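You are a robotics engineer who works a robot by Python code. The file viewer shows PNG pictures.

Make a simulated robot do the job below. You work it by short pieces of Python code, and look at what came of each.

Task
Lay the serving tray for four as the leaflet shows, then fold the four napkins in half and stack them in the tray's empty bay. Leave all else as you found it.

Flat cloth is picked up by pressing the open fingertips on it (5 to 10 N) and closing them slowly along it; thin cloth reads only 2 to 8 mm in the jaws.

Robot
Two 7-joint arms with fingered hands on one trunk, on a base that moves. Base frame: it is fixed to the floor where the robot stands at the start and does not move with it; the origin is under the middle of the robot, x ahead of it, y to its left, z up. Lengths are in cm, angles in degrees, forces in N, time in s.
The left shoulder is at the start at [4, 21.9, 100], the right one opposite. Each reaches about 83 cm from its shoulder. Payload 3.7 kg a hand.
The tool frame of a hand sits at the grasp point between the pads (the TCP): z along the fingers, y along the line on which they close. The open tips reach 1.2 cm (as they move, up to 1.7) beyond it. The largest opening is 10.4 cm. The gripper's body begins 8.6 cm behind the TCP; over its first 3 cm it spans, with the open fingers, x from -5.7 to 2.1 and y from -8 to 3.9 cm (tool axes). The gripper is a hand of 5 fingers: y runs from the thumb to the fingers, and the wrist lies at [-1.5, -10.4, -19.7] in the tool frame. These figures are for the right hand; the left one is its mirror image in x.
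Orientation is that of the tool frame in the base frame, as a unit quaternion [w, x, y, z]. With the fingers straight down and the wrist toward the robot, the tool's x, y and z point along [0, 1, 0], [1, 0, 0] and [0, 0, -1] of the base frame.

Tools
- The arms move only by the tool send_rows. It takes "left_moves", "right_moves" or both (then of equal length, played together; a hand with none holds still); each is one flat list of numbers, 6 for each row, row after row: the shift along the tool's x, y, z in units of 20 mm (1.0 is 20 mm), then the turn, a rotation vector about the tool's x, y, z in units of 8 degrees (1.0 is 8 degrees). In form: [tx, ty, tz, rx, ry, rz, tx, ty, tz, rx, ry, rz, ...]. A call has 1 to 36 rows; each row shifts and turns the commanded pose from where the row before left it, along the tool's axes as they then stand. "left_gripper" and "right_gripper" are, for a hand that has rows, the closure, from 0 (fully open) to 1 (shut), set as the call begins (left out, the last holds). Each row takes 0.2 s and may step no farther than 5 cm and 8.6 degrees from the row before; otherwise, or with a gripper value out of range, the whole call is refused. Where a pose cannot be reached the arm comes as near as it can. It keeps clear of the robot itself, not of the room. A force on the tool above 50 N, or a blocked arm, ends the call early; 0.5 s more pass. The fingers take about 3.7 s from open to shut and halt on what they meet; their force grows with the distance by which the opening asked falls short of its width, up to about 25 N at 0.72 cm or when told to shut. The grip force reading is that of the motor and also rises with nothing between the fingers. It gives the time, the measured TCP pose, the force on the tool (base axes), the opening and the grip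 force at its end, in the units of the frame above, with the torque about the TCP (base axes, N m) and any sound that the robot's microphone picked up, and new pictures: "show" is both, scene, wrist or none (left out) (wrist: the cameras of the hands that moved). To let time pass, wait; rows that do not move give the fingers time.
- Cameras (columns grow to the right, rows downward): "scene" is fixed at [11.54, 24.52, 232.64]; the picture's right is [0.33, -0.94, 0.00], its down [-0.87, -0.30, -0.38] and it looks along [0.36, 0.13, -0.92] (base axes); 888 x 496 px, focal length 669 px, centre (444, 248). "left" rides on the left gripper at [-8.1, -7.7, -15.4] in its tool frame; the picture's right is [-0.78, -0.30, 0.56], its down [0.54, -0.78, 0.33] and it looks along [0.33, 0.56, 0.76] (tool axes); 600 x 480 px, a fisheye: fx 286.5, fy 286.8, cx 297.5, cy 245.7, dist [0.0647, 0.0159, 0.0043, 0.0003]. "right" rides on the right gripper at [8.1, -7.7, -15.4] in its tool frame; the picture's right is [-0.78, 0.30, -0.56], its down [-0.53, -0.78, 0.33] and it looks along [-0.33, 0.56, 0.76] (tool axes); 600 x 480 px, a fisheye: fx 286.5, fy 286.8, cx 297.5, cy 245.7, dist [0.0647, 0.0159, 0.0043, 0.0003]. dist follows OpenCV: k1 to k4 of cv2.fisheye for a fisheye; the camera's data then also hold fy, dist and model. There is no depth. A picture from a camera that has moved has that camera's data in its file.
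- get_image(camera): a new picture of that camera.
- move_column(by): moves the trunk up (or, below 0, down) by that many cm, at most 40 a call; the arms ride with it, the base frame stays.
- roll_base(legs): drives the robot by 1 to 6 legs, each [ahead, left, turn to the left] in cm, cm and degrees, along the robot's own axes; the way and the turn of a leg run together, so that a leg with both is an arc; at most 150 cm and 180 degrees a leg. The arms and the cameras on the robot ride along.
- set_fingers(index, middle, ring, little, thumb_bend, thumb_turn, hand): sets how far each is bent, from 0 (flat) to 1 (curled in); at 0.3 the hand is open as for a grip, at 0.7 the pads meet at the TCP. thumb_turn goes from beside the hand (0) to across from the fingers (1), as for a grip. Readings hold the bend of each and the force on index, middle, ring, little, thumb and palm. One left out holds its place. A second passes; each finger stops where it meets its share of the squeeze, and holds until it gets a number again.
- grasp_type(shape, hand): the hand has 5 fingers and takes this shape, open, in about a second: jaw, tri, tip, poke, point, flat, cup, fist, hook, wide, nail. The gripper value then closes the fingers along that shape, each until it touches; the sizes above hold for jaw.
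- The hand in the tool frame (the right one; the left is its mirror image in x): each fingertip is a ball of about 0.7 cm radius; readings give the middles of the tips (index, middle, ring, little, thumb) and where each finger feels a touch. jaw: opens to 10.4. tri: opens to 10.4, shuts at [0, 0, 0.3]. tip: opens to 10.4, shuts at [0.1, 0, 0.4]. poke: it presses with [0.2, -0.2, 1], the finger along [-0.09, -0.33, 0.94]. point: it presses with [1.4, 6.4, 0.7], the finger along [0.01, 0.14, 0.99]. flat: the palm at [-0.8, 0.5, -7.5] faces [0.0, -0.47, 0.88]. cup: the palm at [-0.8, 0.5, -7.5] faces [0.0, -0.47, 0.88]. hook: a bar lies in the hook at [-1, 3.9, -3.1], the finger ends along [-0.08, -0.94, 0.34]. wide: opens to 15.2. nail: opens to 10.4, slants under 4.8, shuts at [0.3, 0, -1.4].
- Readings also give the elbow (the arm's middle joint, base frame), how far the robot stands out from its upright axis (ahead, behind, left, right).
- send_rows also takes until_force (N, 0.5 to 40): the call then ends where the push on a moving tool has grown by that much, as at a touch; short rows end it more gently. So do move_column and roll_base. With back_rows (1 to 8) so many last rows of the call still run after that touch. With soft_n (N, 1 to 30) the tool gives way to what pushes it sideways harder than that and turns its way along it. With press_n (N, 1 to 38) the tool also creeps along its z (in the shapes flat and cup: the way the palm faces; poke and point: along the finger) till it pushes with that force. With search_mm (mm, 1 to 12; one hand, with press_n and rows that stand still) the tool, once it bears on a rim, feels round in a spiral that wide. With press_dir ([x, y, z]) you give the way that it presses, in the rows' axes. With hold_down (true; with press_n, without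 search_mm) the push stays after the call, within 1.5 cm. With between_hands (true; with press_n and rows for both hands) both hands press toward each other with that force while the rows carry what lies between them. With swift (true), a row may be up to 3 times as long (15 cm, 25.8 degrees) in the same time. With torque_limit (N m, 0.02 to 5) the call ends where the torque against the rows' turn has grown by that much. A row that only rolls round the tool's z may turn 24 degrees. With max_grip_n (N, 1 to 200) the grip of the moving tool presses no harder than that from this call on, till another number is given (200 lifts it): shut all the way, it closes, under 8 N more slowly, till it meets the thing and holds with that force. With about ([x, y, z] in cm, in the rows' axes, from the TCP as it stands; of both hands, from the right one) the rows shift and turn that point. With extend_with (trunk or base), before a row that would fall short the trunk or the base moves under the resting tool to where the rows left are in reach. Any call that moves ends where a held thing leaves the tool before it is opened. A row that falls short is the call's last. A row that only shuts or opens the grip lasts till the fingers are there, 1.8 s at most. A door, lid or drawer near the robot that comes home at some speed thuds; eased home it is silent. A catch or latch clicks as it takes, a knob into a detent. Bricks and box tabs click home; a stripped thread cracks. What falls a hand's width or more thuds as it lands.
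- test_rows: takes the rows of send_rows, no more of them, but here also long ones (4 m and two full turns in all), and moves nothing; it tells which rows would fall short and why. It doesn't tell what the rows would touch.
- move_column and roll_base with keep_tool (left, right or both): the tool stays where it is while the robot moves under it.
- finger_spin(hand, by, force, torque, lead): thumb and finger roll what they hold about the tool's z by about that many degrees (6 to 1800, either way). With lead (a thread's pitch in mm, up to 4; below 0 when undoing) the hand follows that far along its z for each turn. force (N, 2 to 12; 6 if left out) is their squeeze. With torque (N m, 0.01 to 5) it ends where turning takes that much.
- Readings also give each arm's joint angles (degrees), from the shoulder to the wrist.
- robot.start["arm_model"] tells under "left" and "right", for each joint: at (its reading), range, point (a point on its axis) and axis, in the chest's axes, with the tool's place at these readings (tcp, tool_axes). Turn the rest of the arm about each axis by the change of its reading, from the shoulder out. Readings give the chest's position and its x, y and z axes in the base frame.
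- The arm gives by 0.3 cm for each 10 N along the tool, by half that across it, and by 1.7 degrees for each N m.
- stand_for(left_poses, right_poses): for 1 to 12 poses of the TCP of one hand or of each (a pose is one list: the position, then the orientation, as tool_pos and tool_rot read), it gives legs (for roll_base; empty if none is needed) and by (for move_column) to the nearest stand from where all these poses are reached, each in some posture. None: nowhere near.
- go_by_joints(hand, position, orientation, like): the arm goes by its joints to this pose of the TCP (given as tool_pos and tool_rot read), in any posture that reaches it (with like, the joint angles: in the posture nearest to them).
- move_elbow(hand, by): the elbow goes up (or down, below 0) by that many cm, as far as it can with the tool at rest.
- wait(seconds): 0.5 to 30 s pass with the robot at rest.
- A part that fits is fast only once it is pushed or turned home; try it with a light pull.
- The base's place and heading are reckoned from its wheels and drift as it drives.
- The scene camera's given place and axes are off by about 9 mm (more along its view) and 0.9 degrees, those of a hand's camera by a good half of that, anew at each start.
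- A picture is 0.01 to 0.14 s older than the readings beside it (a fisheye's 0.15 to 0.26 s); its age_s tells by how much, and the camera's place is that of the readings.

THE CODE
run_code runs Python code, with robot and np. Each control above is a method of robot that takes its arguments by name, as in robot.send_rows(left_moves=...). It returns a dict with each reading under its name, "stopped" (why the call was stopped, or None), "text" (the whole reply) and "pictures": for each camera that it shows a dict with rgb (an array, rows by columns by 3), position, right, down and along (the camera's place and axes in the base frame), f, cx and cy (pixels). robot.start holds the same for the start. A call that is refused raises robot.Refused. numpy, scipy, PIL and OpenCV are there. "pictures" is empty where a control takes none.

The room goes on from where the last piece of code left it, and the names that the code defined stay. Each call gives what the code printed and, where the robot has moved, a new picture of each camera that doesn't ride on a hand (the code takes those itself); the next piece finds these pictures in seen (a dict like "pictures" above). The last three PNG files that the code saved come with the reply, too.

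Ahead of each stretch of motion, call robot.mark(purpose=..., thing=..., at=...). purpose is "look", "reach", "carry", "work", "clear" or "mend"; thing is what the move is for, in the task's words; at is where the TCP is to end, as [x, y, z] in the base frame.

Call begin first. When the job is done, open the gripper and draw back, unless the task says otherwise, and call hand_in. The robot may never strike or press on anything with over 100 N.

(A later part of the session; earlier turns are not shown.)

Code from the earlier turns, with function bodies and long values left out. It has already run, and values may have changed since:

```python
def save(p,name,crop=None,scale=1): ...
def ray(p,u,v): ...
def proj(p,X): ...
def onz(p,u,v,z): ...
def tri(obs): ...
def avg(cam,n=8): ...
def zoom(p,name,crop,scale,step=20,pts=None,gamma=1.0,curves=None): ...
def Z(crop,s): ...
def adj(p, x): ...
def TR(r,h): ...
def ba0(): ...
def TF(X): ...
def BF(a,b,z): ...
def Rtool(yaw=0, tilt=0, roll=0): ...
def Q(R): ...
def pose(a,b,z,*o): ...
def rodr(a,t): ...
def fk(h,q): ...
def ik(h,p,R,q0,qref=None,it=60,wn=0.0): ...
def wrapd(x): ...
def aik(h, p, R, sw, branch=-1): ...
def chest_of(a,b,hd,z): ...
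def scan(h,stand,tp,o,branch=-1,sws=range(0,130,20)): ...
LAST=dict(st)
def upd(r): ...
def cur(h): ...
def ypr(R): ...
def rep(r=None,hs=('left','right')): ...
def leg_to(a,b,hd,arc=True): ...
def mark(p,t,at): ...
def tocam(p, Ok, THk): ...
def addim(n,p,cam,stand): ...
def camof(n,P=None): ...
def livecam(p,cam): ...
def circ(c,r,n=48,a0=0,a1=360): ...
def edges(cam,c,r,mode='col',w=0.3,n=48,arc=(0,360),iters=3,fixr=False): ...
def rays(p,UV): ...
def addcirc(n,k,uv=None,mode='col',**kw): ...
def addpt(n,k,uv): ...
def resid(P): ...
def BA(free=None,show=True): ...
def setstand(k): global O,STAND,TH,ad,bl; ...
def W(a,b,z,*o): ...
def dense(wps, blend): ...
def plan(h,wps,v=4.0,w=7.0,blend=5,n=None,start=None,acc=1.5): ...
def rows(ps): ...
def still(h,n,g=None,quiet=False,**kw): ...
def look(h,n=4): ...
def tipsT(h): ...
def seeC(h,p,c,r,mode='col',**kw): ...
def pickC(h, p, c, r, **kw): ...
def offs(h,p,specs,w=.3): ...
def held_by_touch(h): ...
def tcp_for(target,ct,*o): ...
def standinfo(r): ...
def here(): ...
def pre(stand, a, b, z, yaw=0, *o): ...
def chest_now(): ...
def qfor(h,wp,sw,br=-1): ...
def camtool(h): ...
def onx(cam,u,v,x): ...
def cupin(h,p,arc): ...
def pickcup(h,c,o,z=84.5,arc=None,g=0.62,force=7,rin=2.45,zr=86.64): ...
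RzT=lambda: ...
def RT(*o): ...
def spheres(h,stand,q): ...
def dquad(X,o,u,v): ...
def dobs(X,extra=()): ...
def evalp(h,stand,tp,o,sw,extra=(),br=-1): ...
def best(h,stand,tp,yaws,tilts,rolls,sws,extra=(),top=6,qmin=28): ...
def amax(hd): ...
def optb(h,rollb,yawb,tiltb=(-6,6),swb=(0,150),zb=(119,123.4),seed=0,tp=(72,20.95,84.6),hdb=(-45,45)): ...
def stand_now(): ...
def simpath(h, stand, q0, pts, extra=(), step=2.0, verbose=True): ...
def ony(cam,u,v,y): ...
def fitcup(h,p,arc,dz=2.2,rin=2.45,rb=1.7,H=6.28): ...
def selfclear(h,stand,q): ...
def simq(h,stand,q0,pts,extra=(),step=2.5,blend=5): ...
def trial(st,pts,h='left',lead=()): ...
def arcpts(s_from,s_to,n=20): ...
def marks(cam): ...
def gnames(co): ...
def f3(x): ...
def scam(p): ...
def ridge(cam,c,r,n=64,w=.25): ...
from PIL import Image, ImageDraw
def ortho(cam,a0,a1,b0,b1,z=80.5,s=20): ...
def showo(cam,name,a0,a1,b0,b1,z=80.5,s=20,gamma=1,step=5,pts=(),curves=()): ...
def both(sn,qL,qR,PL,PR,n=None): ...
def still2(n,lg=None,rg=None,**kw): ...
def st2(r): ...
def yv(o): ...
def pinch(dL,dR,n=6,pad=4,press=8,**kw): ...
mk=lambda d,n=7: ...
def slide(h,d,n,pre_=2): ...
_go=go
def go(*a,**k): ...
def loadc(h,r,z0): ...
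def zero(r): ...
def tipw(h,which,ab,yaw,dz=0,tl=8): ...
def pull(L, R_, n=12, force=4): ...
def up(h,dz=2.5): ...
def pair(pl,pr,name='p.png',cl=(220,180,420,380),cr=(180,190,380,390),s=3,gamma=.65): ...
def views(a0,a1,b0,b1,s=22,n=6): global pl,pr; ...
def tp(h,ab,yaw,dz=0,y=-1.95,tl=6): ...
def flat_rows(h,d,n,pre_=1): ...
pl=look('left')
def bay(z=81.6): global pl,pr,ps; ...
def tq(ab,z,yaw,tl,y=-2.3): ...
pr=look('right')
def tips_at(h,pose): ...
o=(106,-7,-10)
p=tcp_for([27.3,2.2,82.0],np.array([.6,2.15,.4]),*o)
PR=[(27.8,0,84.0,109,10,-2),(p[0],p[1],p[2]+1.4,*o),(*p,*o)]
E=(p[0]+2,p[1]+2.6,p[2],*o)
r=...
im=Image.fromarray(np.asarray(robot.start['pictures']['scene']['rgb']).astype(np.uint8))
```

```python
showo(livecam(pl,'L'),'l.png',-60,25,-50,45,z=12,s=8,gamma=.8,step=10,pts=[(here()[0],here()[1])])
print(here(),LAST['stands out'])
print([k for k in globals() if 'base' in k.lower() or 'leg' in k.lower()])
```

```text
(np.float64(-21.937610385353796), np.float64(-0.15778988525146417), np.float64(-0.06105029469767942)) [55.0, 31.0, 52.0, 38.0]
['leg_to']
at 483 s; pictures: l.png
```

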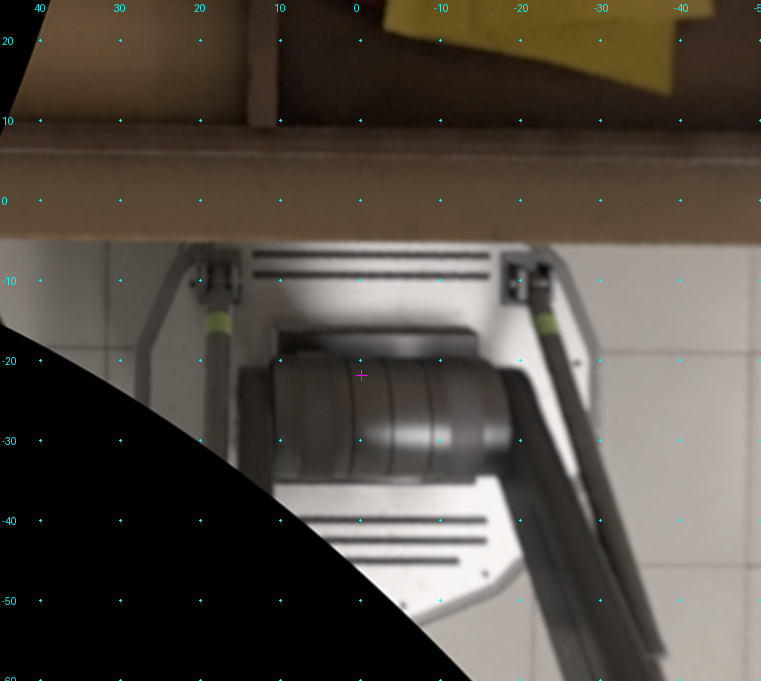

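```python
sn=stand_now();qL=np.array(LAST['left_joint angles']);qR=np.array(LAST['right_joint angles'])
cL=(10.15,6.0,91,-89.7,4,0);cR=(27,1,90.8,94,-2,-2)
def trial(S,pL,pR):
    a=pre(S,*pL);b=pre(S,*pR);print(S,np.round(a,1),np.round(b,1),'leg dist',round(np.hypot(S[0]-3,S[1]+63),1))
    q1,q2=both(sn,qL,qR,[cL,(a[0],a[1],91,*a[3:]),a],[cR,(b[0],b[1],91,*b[3:]),b])
    s2=(S[0]+.4,S[1],S[2],sn[3])
    q3,q4=both(s2,q1,q2,[pL,(*pL[:2],81.3,pL[3],5,0)],[pR,(*pR[:2],81.3,pR[3],5,0)])
    both(s2,q3,q4,[(*pL[:2],81.3,pL[3],5,0),(*pL[:2],95,*pL[3:])],[(*pR[:2],81.3,pR[3],5,0),(*pR[:2],95,*pR[3:])])
for S in[(-22,-37,0),(-24,-38,0),(-24,-34,0)]: trial(S,(6.8,-51.6,85,-93,0,0),(23.8,-53.4,85,87,0,0))
for S in[(-6,-31,0),(-4,-30,0),(-3,-29.5,-8)]: trial(S,(35.8,-52.3,85,-90,0,0),(53,-53,85,90,0,0))
```

```text
(-22, -37, 0) [  6.8 -14.8  85.  -93.1   0.    0. ] [ 23.8 -16.6  85.   86.9   0.    0. ] leg dist 36.1
   L q[56, 10, -87, 106, 56, -59, 1] marg 17 err 0.0 self 5.3 dq 5 
   R q[43, 44, -51, 93, 88, -71, -55] marg 39 err 0.0 self 19.7 dq 4 arms 7.5
   L q[51, 12, -89, 102, 55, -49, -5] marg 34 err 0.0 self 5.7 dq 5 
   R q[39, 42, -49, 86, 92, -67, -65] marg 46 err 0.0 self 23.5 dq 5 arms 8.5
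   L q[66, 8, -79, 112, 66, -68, 6] marg 31 err 0.0 self 5.7 dq 4 
   R q[53, 46, -48, 98, 93, -80, -46] marg 35 err 0.0 self 23.7 dq 4 arms 8.1
(-24, -38, 0) [  8.8 -13.8  85.  -93.1   0.    0. ] [ 25.8 -15.6  85.   86.9   0.    0. ] leg dist 36.8
   L q[57, 11, -86, 104, 60, -58, -3] marg 17 err 0.0 self 7.3 dq 5 
   R q[46, 40, -52, 88, 87, -72, -56] marg 38 err 0.0 self 19.7 dq 4 arms 7.4
   L q[52, 14, -87, 100, 59, -48, -10] marg 36 err 0.0 self 7.7 dq 5 
   R q[41, 39, -50, 81, 91, -68, -65] marg 45 err 0.0 self 22.5 dq 5 arms 8.5
   L q[67, 10, -79, 110, 69, -67, 2] marg 33 err 0.0 self 7.7 dq 3 
   R q[55, 42, -49, 93, 92, -81, -47] marg 34 err 0.0 self 23.1 dq 4 arms 8.1
(-24, -34, 0) [  8.8 -17.8  85.  -93.1   0.    0. ] [ 25.8 -19.6  85.   86.9   0.    0. ] leg dist 39.6
   L q[58, 4, -87, 98, 59, -57, -2] marg 17 err 0.0 self 7.3 dq 5 
   R q[45, 44, -50, 86, 91, -73, -61] marg 37 err 0.0 self 19.7 dq 4 arms 8.1
   L q[53, 7, -88, 94, 58, -48, -8] marg 29 err 0.0 self 7.7 dq 5 
   R q[41, 42, -48, 79, 95, -70, -71] marg 44 err 0.0 self 23.7 dq 5 arms 8.5
   L q[67, 3, -79, 103, 67, -67, 3] marg 26 err 0.0 self 7.7 dq 3 
   R q[54, 46, -47, 92, 95, -82, -52] marg 33 err 0.0 self 24.2 dq 4 arms 8.1
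(-6, -31, 0) [ 19.8 -21.5  85.  -90.1   0.    0. ] [ 37.  -22.2  85.   89.9   0.    0. ] leg dist 33.2
   L q[62, -6, -82, 68, 74, -54, -22] marg 17 err 0.0 self 8.9 dq 6 
   R q[62, 25, -51, 40, 92, -83, -87] marg 30 err 0.0 self 19.5 dq 6 arms 8.0
   L q[57, -5, -82, 65, 75, -47, -30] marg 18 err 0.0 self 13.3 dq 4 
   R q[64, 18, -49, 19, 94, -82, -102] marg 17 err 0.0 self 20.3 dq 12 arms 8.5
   L q[72, -5, -77, 74, 78, -63, -16] marg 18 err 0.0 self 14.0 dq 4 
   R q[69, 29, -50, 49, 93, -90, -77] marg 25 err 0.0 self 21.0 dq 11 arms 8.0
(-4, -30, 0) [ 17.8 -22.5  85.  -90.1   0.    0. ] [ 35.  -23.2  85.   89.9   0.    0. ] leg dist 33.7
   L q[62, -6, -83, 71, 71, -54, -17] marg 17 err 0.0 self 8.7 dq 6 
   R q[58, 31, -50, 50, 92, -82, -83] marg 30 err 0.0 self 19.6 dq 5 arms 8.0
   L q[56, -5, -83, 68, 72, -46, -25] marg 17 err 0.0 self 13.0 dq 4 
   R q[58, 26, -48, 36, 95, -82, -94] marg 33 err 0.0 self 21.2 dq 7 arms 8.5
   L q[71, -6, -78, 77, 75, -63, -12] marg 17 err 0.0 self 13.8 dq 3 
   R q[66, 34, -49, 57, 94, -90, -73] marg 25 err 0.0 self 21.8 dq 6 arms 8.0
(-3, -29.5, -8) [ 19.6 -17.4  85.  -82.1   0.    0. ] [ 36.8 -15.7  85.   97.9   0.    0. ] leg dist 34.0
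   L q[61, 3, -82, 81, 65, -54, -8] marg 19 err 0.0 self 8.9 dq 6 
   R q[64, 18, -54, 38, 91, -84, -89] marg 29 err 0.0 self 19.4 dq 7 arms 7.8
   L q[56, 4, -83, 78, 65, -45, -14] marg 27 err 0.0 self 14.6 dq 4 
   R q[68, 8, -51, 8, 94, -84, -109] marg 6 err 0.0 self 18.7 dq 20 arms 8.5
   L q[70, 3, -77, 87, 71, -63, -3] marg 26 err 0.0 self 15.2 dq 3 
   R q[71, 22, -52, 47, 93, -91, -78] marg 24 err 0.0 self 19.6 dq 19 arms 8.0
at 483 s; pictures: none, as the robot has not moved
```

```python
S=(-23,-36,0)
a=pre(S,6.9,-51.6,84.5,-93,0,0);b=pre(S,24.2,-53.4,84.5,87,0,0)
mark('reach','blue napkin',(6.9,-51.6,84.5))
r=go(left=[W(9,-8,90,-91,2,0),W(*a)],right=[W(26,-11,90,89,0,0),W(*b)],lg=.45,rg=.45,v=3.5,blend=6,max_grip_n=200)
r=upd(robot.roll_base(legs=[leg_to(*S)]));rep(r);Z0=zero(r)
views(-3,33,-71,-35)
```

```text
t 485.9 stopped None base [16.85, 26.37, 7.3] chest [-21.19  -0.49 120.48] []
  left [  7.95 -15.73  84.43] [-93.23  -0.    -0.11] F [0.0, 0.2, 0.0] open 5.49 gf 0.1 ff [0.1, 0.1, 0.0, 0.0, 0.1, 0.0] q [55.9, 8.2, -86.7, 102.0, 57.8, -57.8, -2.1] elb [  8.86  24.03 102.9 ]
  right [ 25.22 -17.62  84.43] [87.11  0.24  0.22] F [0.2, 0.6, -0.3] open 5.56 gf 0.0 ff [0.0, 0.0, 0.0, 0.1, 0.0, 0.1] q [44.6, 42.5, -51.0, 87.7, 89.2, -71.6, -58.6] elb [  0.59 -42.56 104.  ]
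t 488.9 stopped None base [20.98, -8.89, 7.2] chest [-22.14 -35.63 120.48] []
  left [  6.92 -50.86  84.4 ] [-93.23  -0.12  -0.11] F [-0.2, 0.2, 0.1] open 5.49 gf 0.0 ff [0.0, 0.0, 0.1, 0.1, 0.0, 0.0] q [55.9, 8.1, -86.7, 102.0, 57.8, -57.8, -2.0] elb [  7.94 -11.06 102.92]
  right [ 24.22 -52.77  84.4 ] [87.11  0.35  0.22] F [0.2, 0.5, -0.3] open 5.56 gf 0.1 ff [0.0, 0.1, 0.0, 0.1, 0.0, 0.0] q [44.5, 42.5, -50.9, 87.7, 89.2, -71.6, -58.6] elb [ -0.42 -77.62 104.  ]
at 489 s; pictures: scene, l.png, r.png, h.png
```

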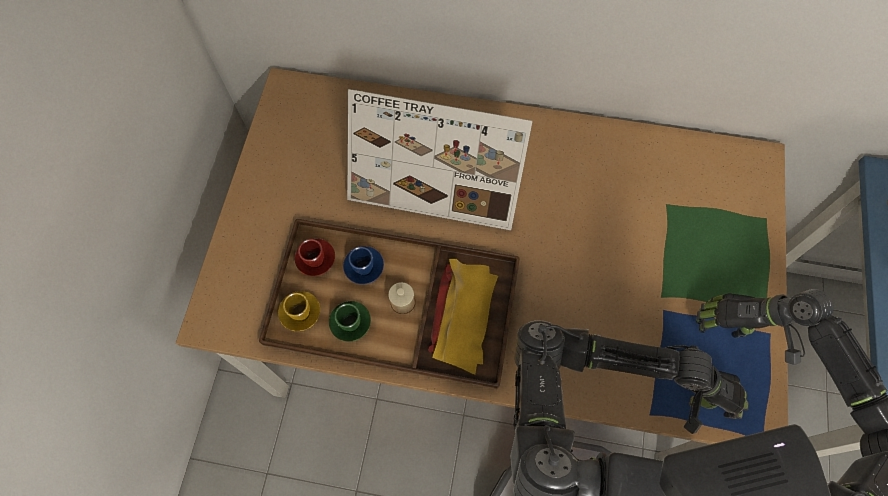

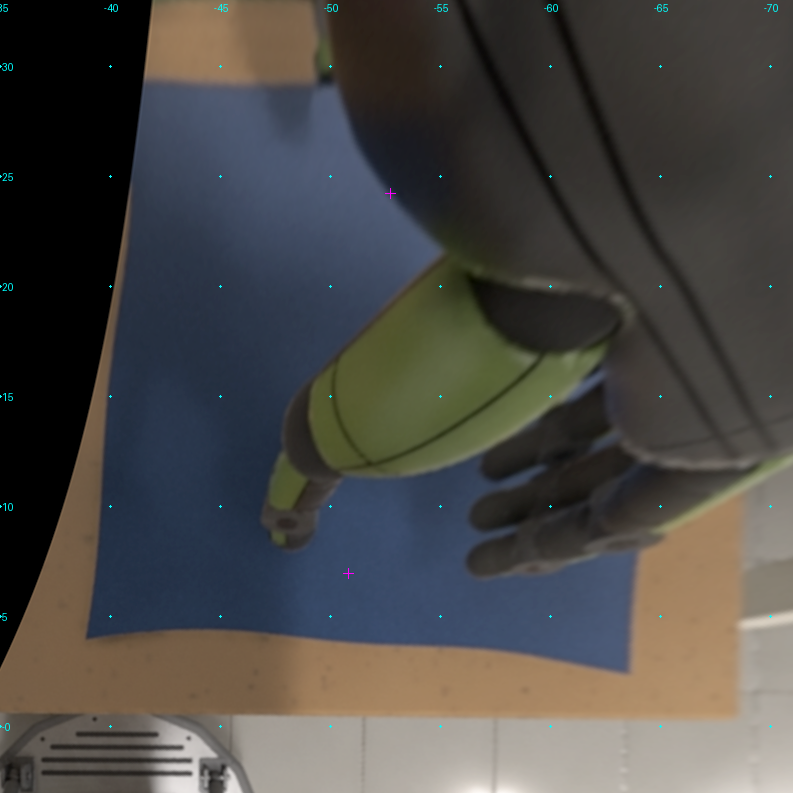

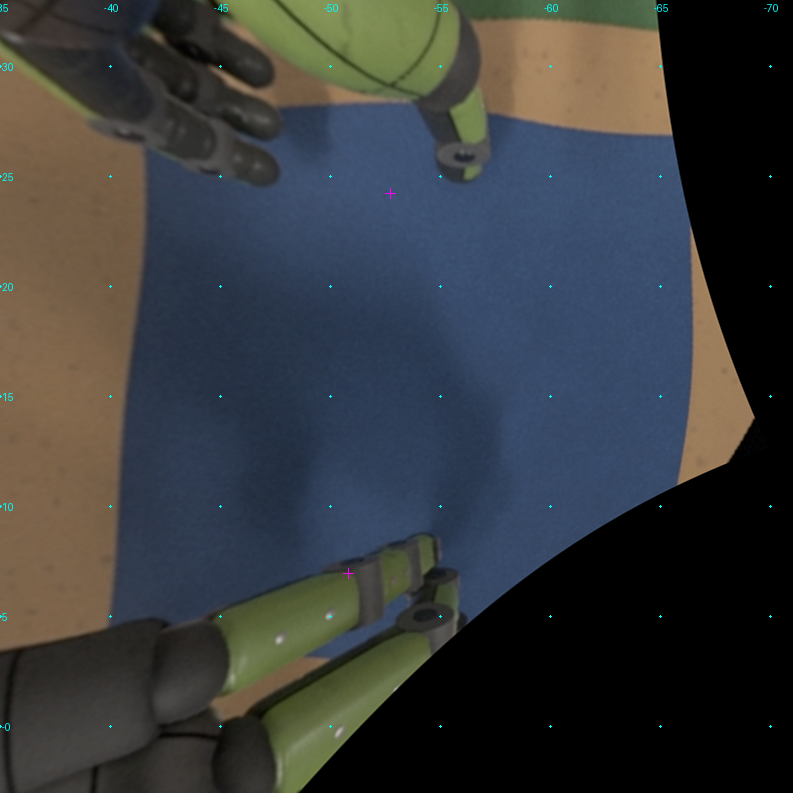

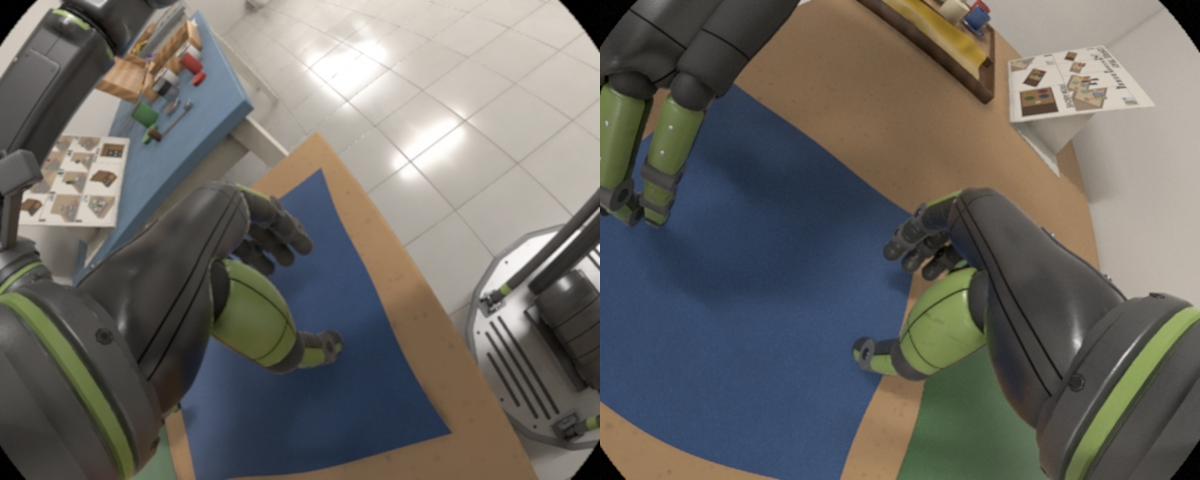

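```python
mark('reach','blue napkin',(7.0,-51.8,81.3))
r=go(left=[W(7.0,-51.8,82.4,-94,-.35,0),W(7.0,-51.8,81.35,-94,-.35,0)],right=[W(25,-53.8,82.4,86,.4,0),W(25,-53.8,81.3,86,.4,0)],v=1.2,acc=.5,blend=.8,quiet=True)
mark('work','blue napkin',(7.0,-51.8,81.3))
r=still2(3,press_n=6,max_grip_n=7.5);st2(r)
for h in('left','right'): print(h,loadc(h,r,Z0))
```

```text
t 491.5 stopped None base [20.98, -8.89, 7.2] chest [-22.3  -35.49 120.49] []
  left [  7.01 -51.86  81.2 ] [-93.81  -0.22   0.35] F [0.0, 0.5, 8.3] open 5.53 gf 0.1 ff [0.0, 0.0, 0.1, 0.1, 0.0, 0.0] q [53.3, 6.0, -88.7, 96.2, 56.2, -54.5, -5.2] elb [  7.09 -12.24 101.6 ]
  right [ 25.04 -53.71  81.21] [86.08  0.22 -0.35] F [-0.5, 0.3, 7.5] open 5.71 gf 0.1 ff [0.0, 0.0, 0.1, 0.0, 0.1, 0.0] q [42.4, 41.0, -50.9, 82.0, 88.7, -69.1, -63.8] elb [ -0.75 -76.97 102.99]
left None [0.17, 0.02, 0.02] [[-0.59, 3.46, 0.41], [1.1, 3.48, 0.37], [2.74, 3.65, 0.02], [4.18, 3.84, -1.2], [-0.05, -3.66, 0.29]] [0.24, 0.44, 5.17]
right None [-0.31, 0.04, 0.04] [[0.58, 3.46, 0.37], [-1.06, 3.45, 0.33], [-2.88, 3.62, -0.01], [-4.38, 3.79, -1.2], [0.0, -3.71, 0.28]] [-0.07, 0.23, 5.04]
left (np.float64(-1.8002039110469314), array([ 0.27, -0.32, -8.2 ]))
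right (np.float64(-3.4266618215616633), array([ 0.66, -0.13, -7.8 ]))
at 491 s; pictures: scene
```

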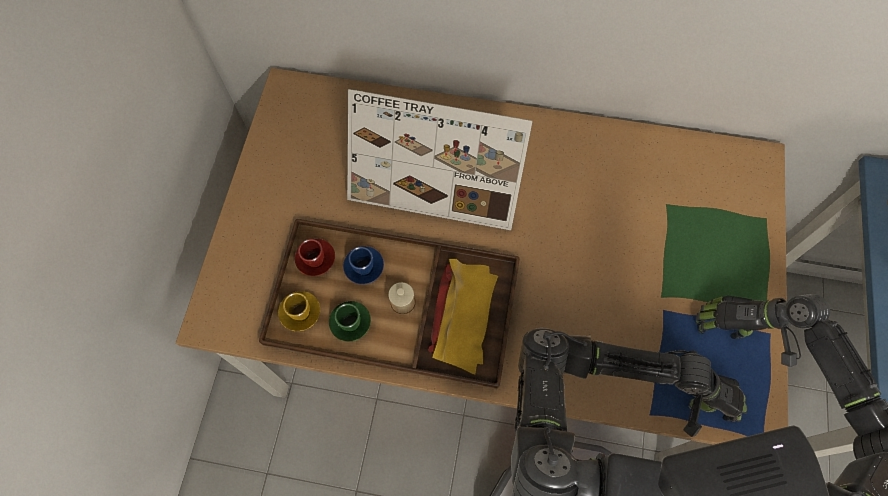

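```python
r=upd(robot.send_rows(left_moves=[0,0,0,.12/8,0,0]+[0.]*18,right_moves=[0,0,0,.35/8,0,0]+[0.]*18,left_gripper=.67,right_gripper=.67,press_n=6.5,max_grip_n=7.5));rep(r);st2(r)
for h in('left','right'): print(h,loadc(h,r,Z0))
look('left',3)
views(-3,33,-71,-35);pair(pl,pr,name='h.png',gamma=.55)
```

```text
t 492.8 stopped None base [20.98, -8.89, 7.2] chest [-22.22 -35.52 120.49] []
  left [  7.01 -51.97  81.17] [-93.81   0.23   0.11] F [0.3, -2.6, 6.8] open 3.57 gf 6.9 ff [0.1, 0.1, 0.0, 0.0, 0.0, 0.0] q [53.2, 6.1, -88.6, 96.2, 56.6, -54.1, -5.6] elb [  7.12 -12.15 101.6 ]
  right [ 25.04 -53.46  81.14] [86.19  0.57 -0.13] F [0.1, 3.3, 3.8] open 3.6 gf 7.3 ff [0.1, 0.0, 0.1, 0.0, 0.0, 0.1] q [42.4, 40.7, -50.9, 81.7, 89.0, -69.2, -63.9] elb [ -0.62 -76.88 102.89]
left None [-0.16, 0.03, 0.04] [[-0.56, 2.69, 0.35], [1.17, 2.53, 0.3], [2.77, 2.22, 0.12], [4.25, 2.38, -1.16], [-0.01, -1.92, 0.19]] [-0.04, -1.79, 5.46]
right None [0.09, 0.01, 0.08] [[0.56, 2.11, 0.33], [-1.09, 2.82, 0.29], [-2.81, 2.14, 0.12], [-4.28, 2.43, -1.14], [0.1, -1.78, 0.1]] [-0.06, 1.83, 5.27]
left (np.float64(2.1881507579683115), array([ 0.34,  2.85, -6.69]))
right (np.float64(2.391329473686695), array([-0.08,  2.84, -4.07]))
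at 493 s; pictures: scene, l.png, r.png, h.png
```

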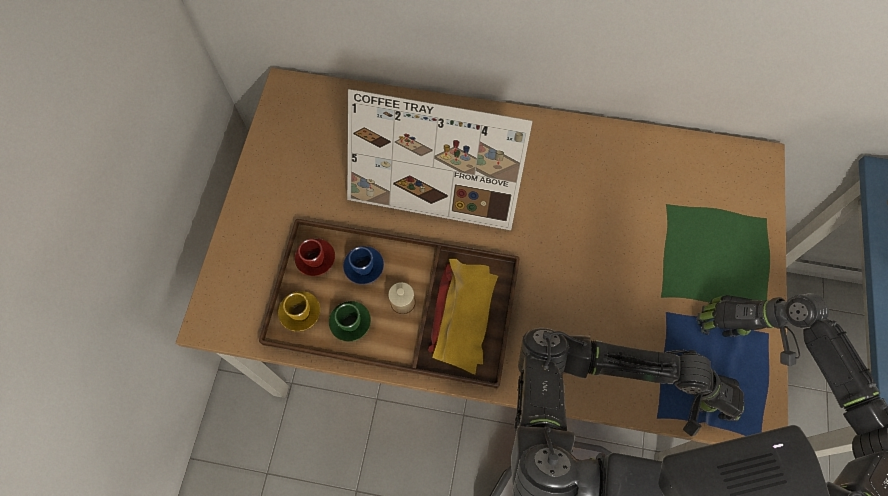

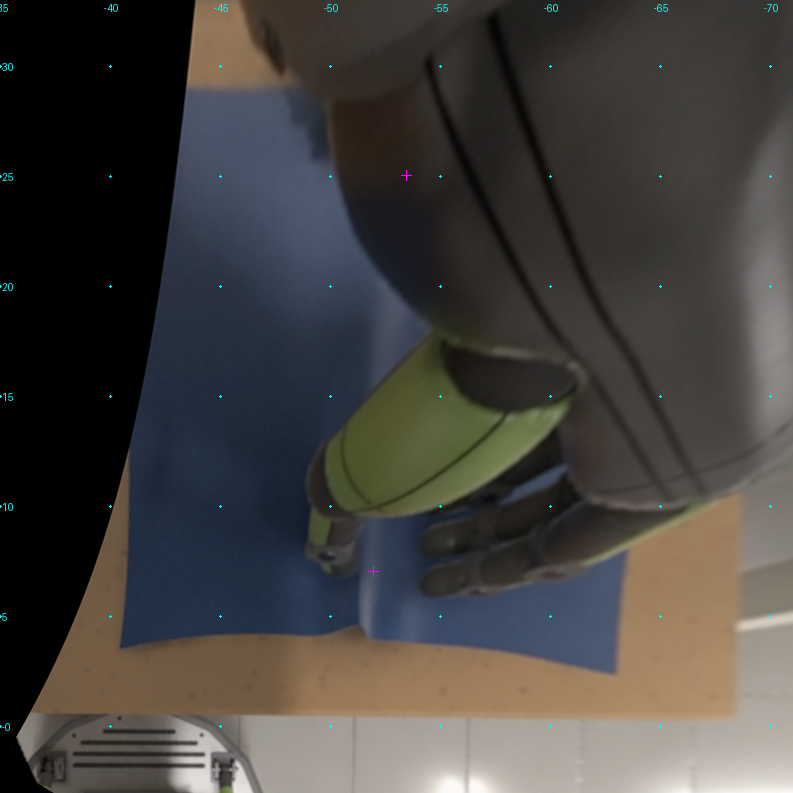

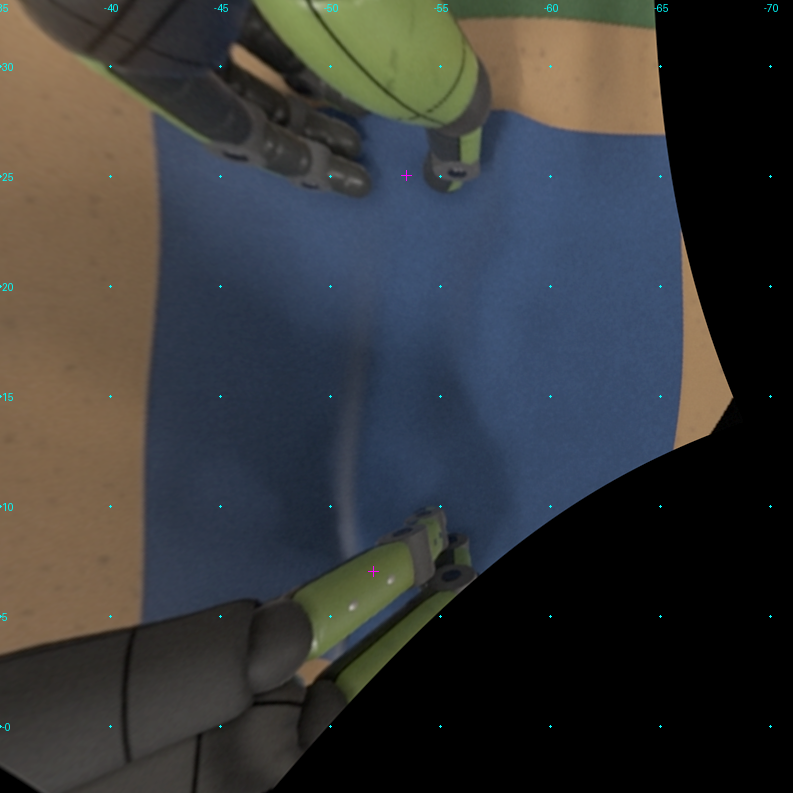

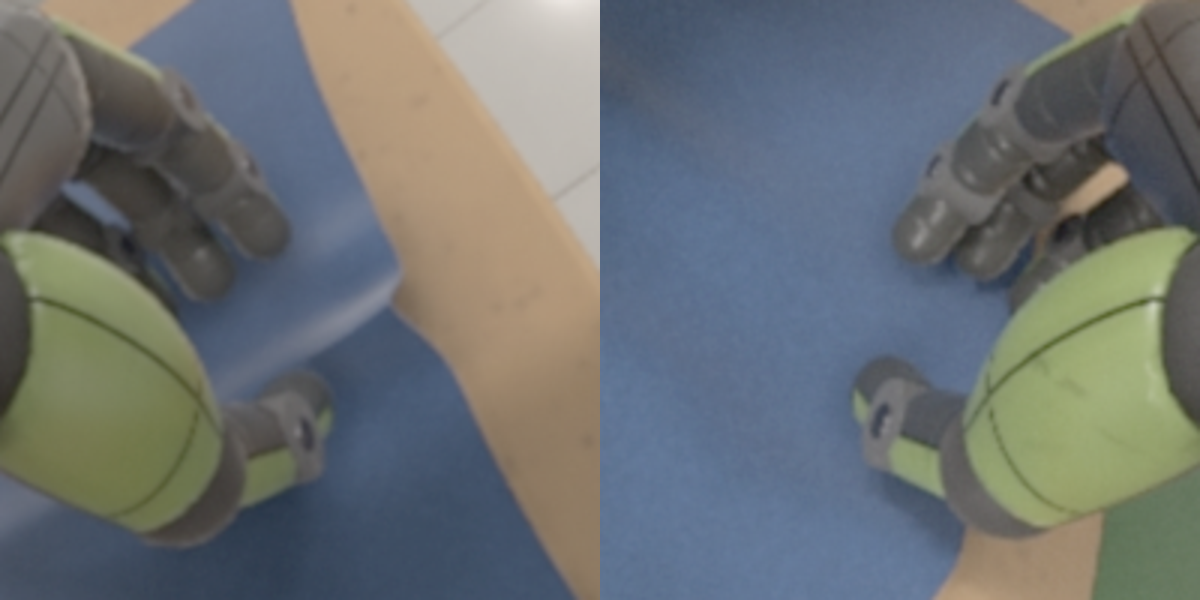

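```python
mark('mend','blue napkin',(25,-53.9,81.3))
r=_go(right=[W(25,-53.7,82.6,86,.5,0)],rg=.45,n=2,pad=1,quiet=True,max_grip_n=7.5);rep(r);st2(r)
ZR=zero(r)
pr=look('right');showo(livecam(pr,'R'),'r.png',10,33,-71,-35,z=80.25,s=22,gamma=.7,pts=[TF(cur('right')[0])])
pl=look('left');pair(pl,pr,name='h.png',gamma=.55)
```

```text
t 494.2 stopped None base [20.98, -8.9, 7.2] chest [-22.16 -35.63 120.48] []
  left [  7.01 -52.03  81.24] [-93.81   0.23   0.11] F [0.6, -3.1, 6.6] open 2.97 gf 1.0 ff [0.1, 0.0, 0.0, 0.0, 0.4, 0.1] q [53.3, 6.1, -88.6, 96.3, 56.5, -54.1, -5.5] elb [  7.12 -12.15 101.6 ]
  right [ 25.   -54.02  82.31] [85.96 -0.22  0.35] F [0.3, 0.7, -0.2] open 5.67 gf 0.0 ff [0.0, 0.0, 0.1, 0.0, 0.0, 0.0] q [43.4, 41.7, -50.7, 83.3, 88.9, -70.6, -61.9] elb [ -0.59 -77.29 103.41]
left [None, None, None, None, [-0.42, -2.31, 1.21]] [-0.14, 0.03, 0.02] [[-0.59, 2.37, 0.44], [1.15, 2.25, 0.36], [2.78, 1.64, -0.08], [4.32, 1.73, -1.12], [-0.05, -1.99, 0.23]] None
right None [-0.07, 0.05, 0.05] [[0.61, 3.56, 0.44], [-1.11, 3.55, 0.37], [-2.75, 3.57, 0.13], [-4.25, 3.83, -1.23], [0.01, -3.69, 0.36]] None
at 494 s; pictures: scene, r.png, h.png
```

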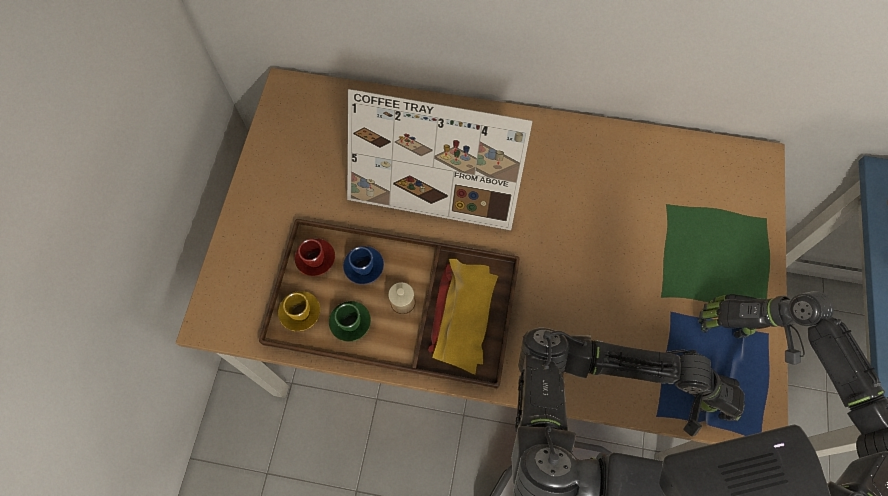

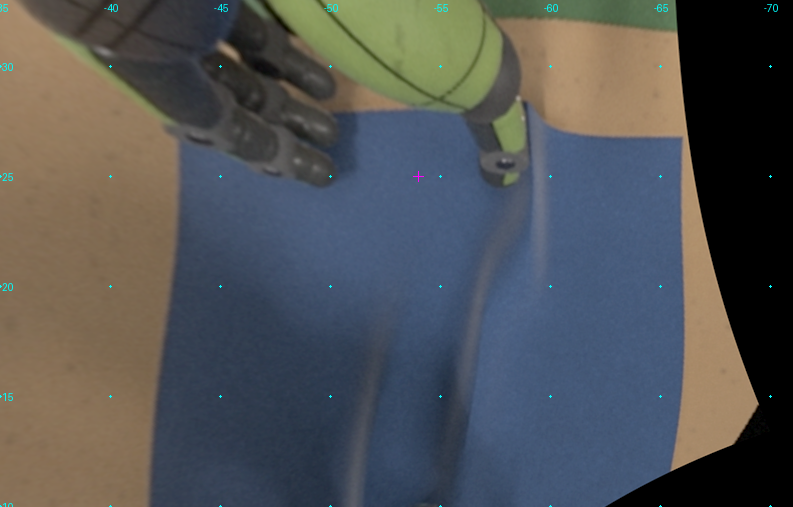

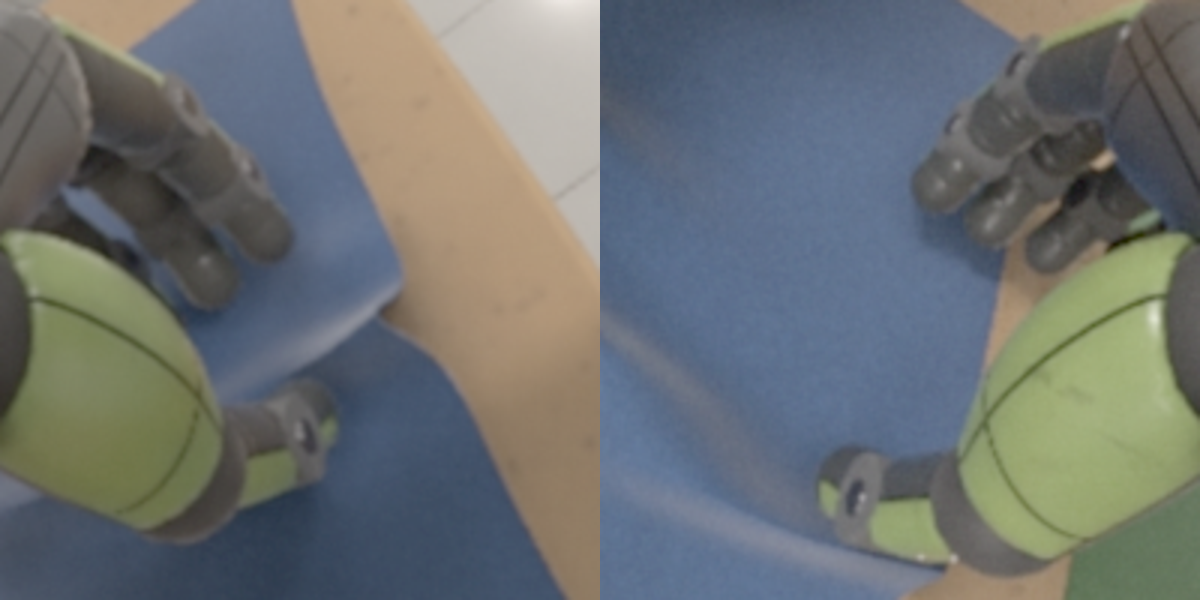

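```python
r=go(right=[W(24.7,-54.3,81.3,86,.5,0)],n=3,quiet=True)
r=upd(robot.send_rows(right_moves=[0.]*18,press_n=6.5,max_grip_n=7.5));rep(r);print(r['right_fingertips'],loadc('right',r,ZR))
pr=look('right');pl=look('left');pair(pl,pr,name='h.png',gamma=.55)
```

```text
t 496.1 stopped None base [20.98, -8.89, 7.2] chest [-22.31 -35.57 120.49] []
  left [  7.01 -52.    81.24] [-93.81   0.23   0.11] F [0.7, -3.1, 6.8] open 3.01 gf 0.4 ff [0.0, 0.0, 0.0, 0.0, 0.6, 0.1] q [53.2, 6.1, -88.5, 96.2, 56.6, -54.0, -5.6] elb [  7.12 -12.15 101.6 ]
  right [ 24.69 -54.27  81.22] [85.85  0.45 -0.47] F [-0.2, 0.7, 5.8] open 5.63 gf 0.0 ff [0.0, 0.1, 0.1, 0.0, 0.0, 0.0] q [41.5, 42.1, -50.3, 83.0, 89.0, -68.8, -64.0] elb [ -1.24 -77.53 102.99]
[[0.61, 3.56, 0.44], [-1.11, 3.55, 0.37], [-2.75, 3.57, 0.13], [-4.25, 3.83, -1.23], [0.01, -3.69, 0.36]] (np.float64(-1.6753337327741165), array([ 0.45,  0.07, -6.  ]))
at 496 s; pictures: scene, h.png
```

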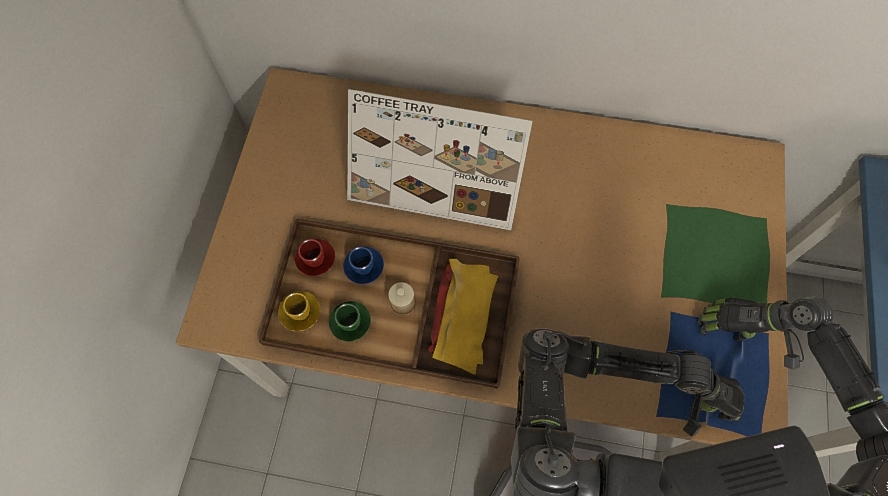

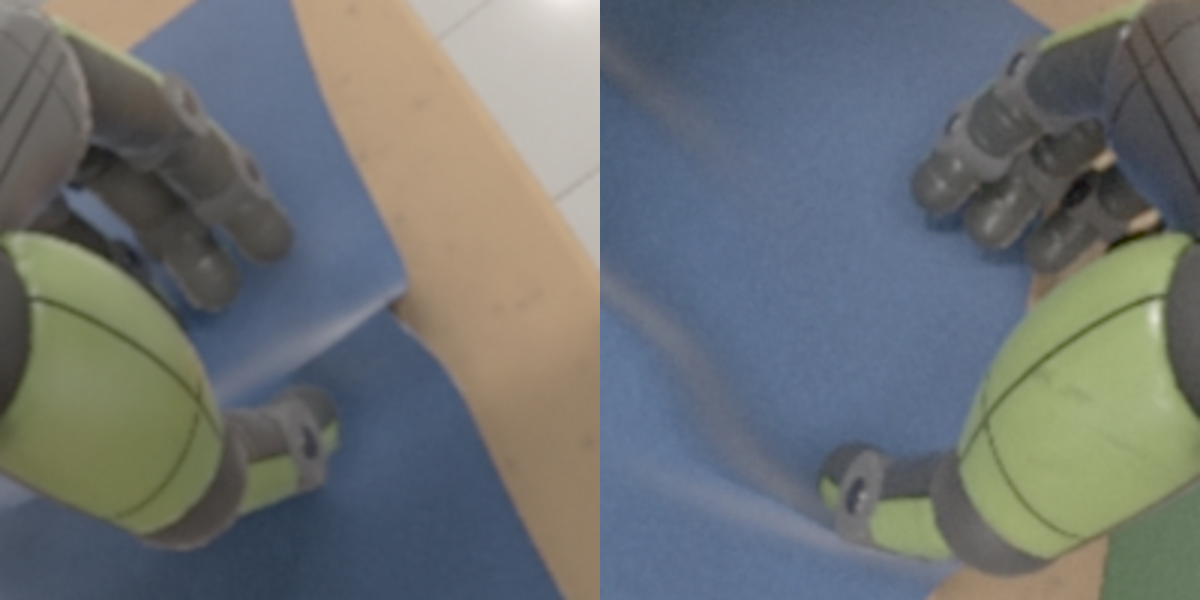

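```python
r=upd(robot.send_rows(right_moves=[0,0,0,-.25/8,0,0]*2+[0.]*18,right_gripper=.69,press_n=6.5,max_grip_n=7.5));rep(r);print(r['right_fingertips'],loadc('right',r,ZR))
look('right',3)
views(-3,33,-71,-35);pair(pl,pr,name='h.png',gamma=.55)
```

```text
t 497.4 stopped stopped in row 4 (right hand): the held thing left the tool; the commanded pose is now the measured one base [20.98, -8.89, 7.3] chest [-22.11 -35.55 120.47] []
  left [  7.14 -51.94  81.21] [-93.81   0.23  -0.01] F [0.0, -0.4, 0.7] open 2.94 gf 0.2 ff [0.0, 0.0, 0.0, 0.0, 0.2, 0.1] q [53.2, 6.1, -88.4, 96.2, 56.6, -54.1, -5.6] elb [  7.12 -12.15 101.6 ]
  right [ 24.84 -54.43  81.15] [85.85  0.45 -0.36] F [0.6, 0.8, -0.1] open 3.29 gf 7.5 ff [0.0, 0.0, 0.0, 0.0, 0.1, 0.0] q [41.5, 42.2, -50.1, 82.8, 89.2, -68.9, -64.2] elb [ -1.35 -77.5  103.02]
[[0.63, 2.13, 0.36], [-1.12, 2.35, 0.35], [-2.81, 2.13, -0.02], [-4.33, 2.29, -1.19], [0.14, -1.74, 0.06]] (np.float64(0.32927948666154583), array([-0.31,  0.08, -0.1 ]))
at 498 s; pictures: scene, l.png, r.png, h.png
```

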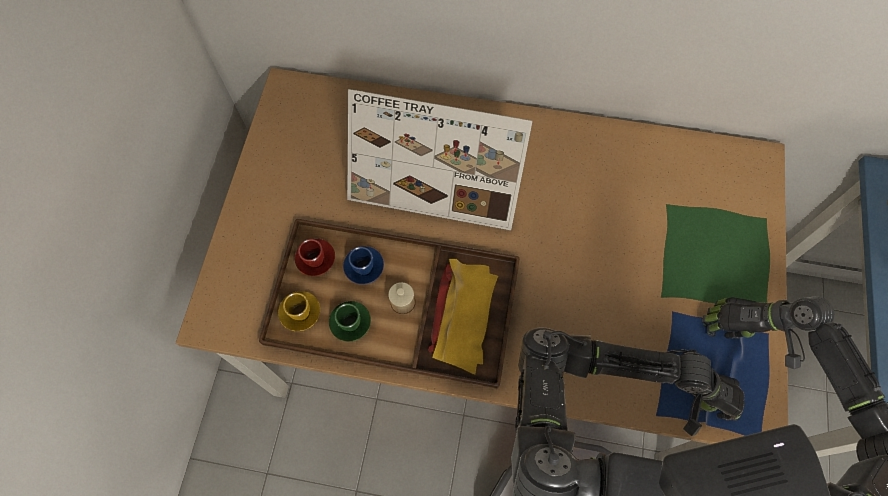

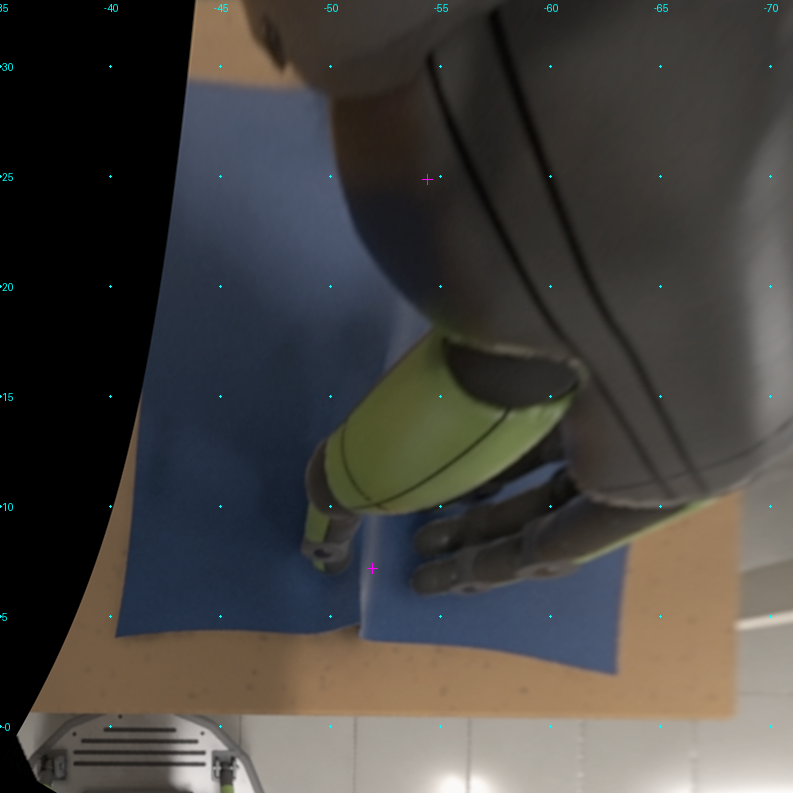

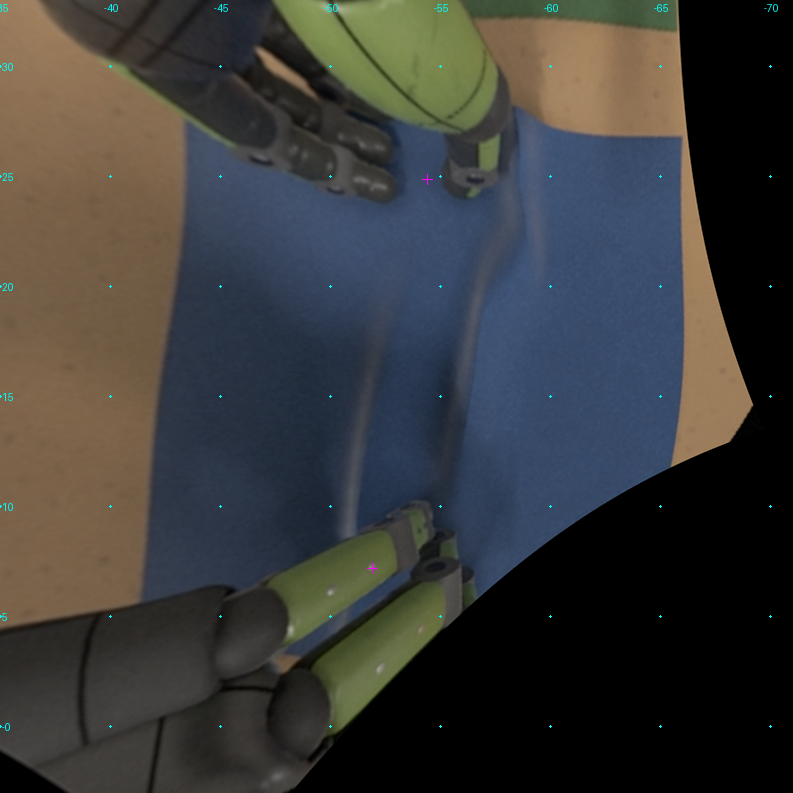

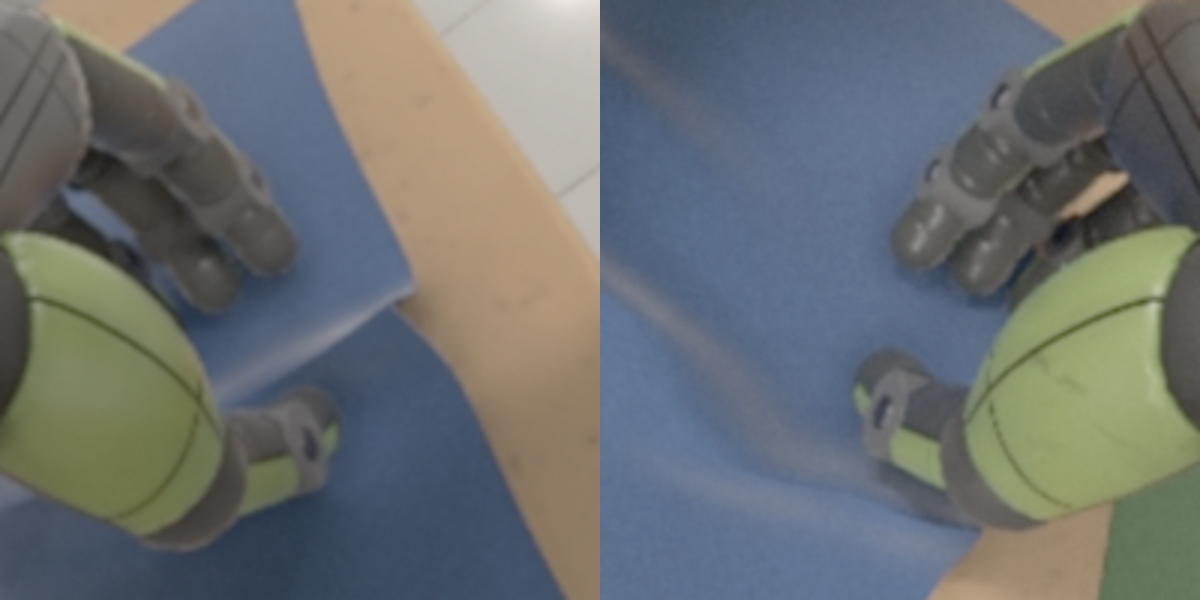

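```python
mark('mend','blue napkin',(25.4,-54.6,81.3))
r=_go(right=[W(25,-54.4,82.6,86,.5,0)],n=2,quiet=True)
r=_go(right=[W(25.3,-54.6,82.5,86,.6,0)],rg=.47,n=1,pad=1,quiet=True);ZR=zero(r)
r=go(right=[W(25.3,-54.6,81.25,86,.6,0)],n=2,quiet=True)
r=upd(robot.send_rows(right_moves=[0.]*18,press_n=9.5,max_grip_n=13));rep(r);print(r['right_fingertips'],loadc('right',r,ZR))
pr=look('right');pl=look('left');pair(pl,pr,name='h.png',gamma=.55)
showo(livecam(pr,'R'),'r.png',10,33,-71,-35,z=80.25,s=22,gamma=.7,pts=[TF(cur('right')[0])])
```

```text
t 501.0 stopped None base [20.98, -8.9, 7.2] chest [-22.28 -35.56 120.5 ] []
  left [  7.05 -52.    81.23] [-93.81   0.23   0.11] F [0.2, 0.1, 0.1] open 2.94 gf 0.2 ff [0.0, 0.0, 0.0, 0.0, 0.1, 0.1] q [53.3, 6.0, -88.5, 96.1, 56.7, -54.1, -5.7] elb [  7.1  -12.25 101.57]
  right [ 25.27 -54.47  81.21] [86.19  0.46 -0.01] F [-1.3, -0.2, 8.6] open 5.53 gf 0.1 ff [0.0, 0.1, 0.0, 0.0, 0.1, 0.0] q [42.4, 41.0, -50.0, 80.6, 89.4, -70.1, -65.3] elb [ -0.77 -77.08 103.  ]
[[0.58, 3.38, 0.39], [-1.04, 3.46, 0.45], [-2.85, 3.51, -0.02], [-4.17, 3.71, -1.23], [0.18, -3.65, 0.41]] (np.float64(-1.592663402196862), array([ 1.35, -0.75, -8.81]))
at 501 s; pictures: scene, h.png, r.png
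```

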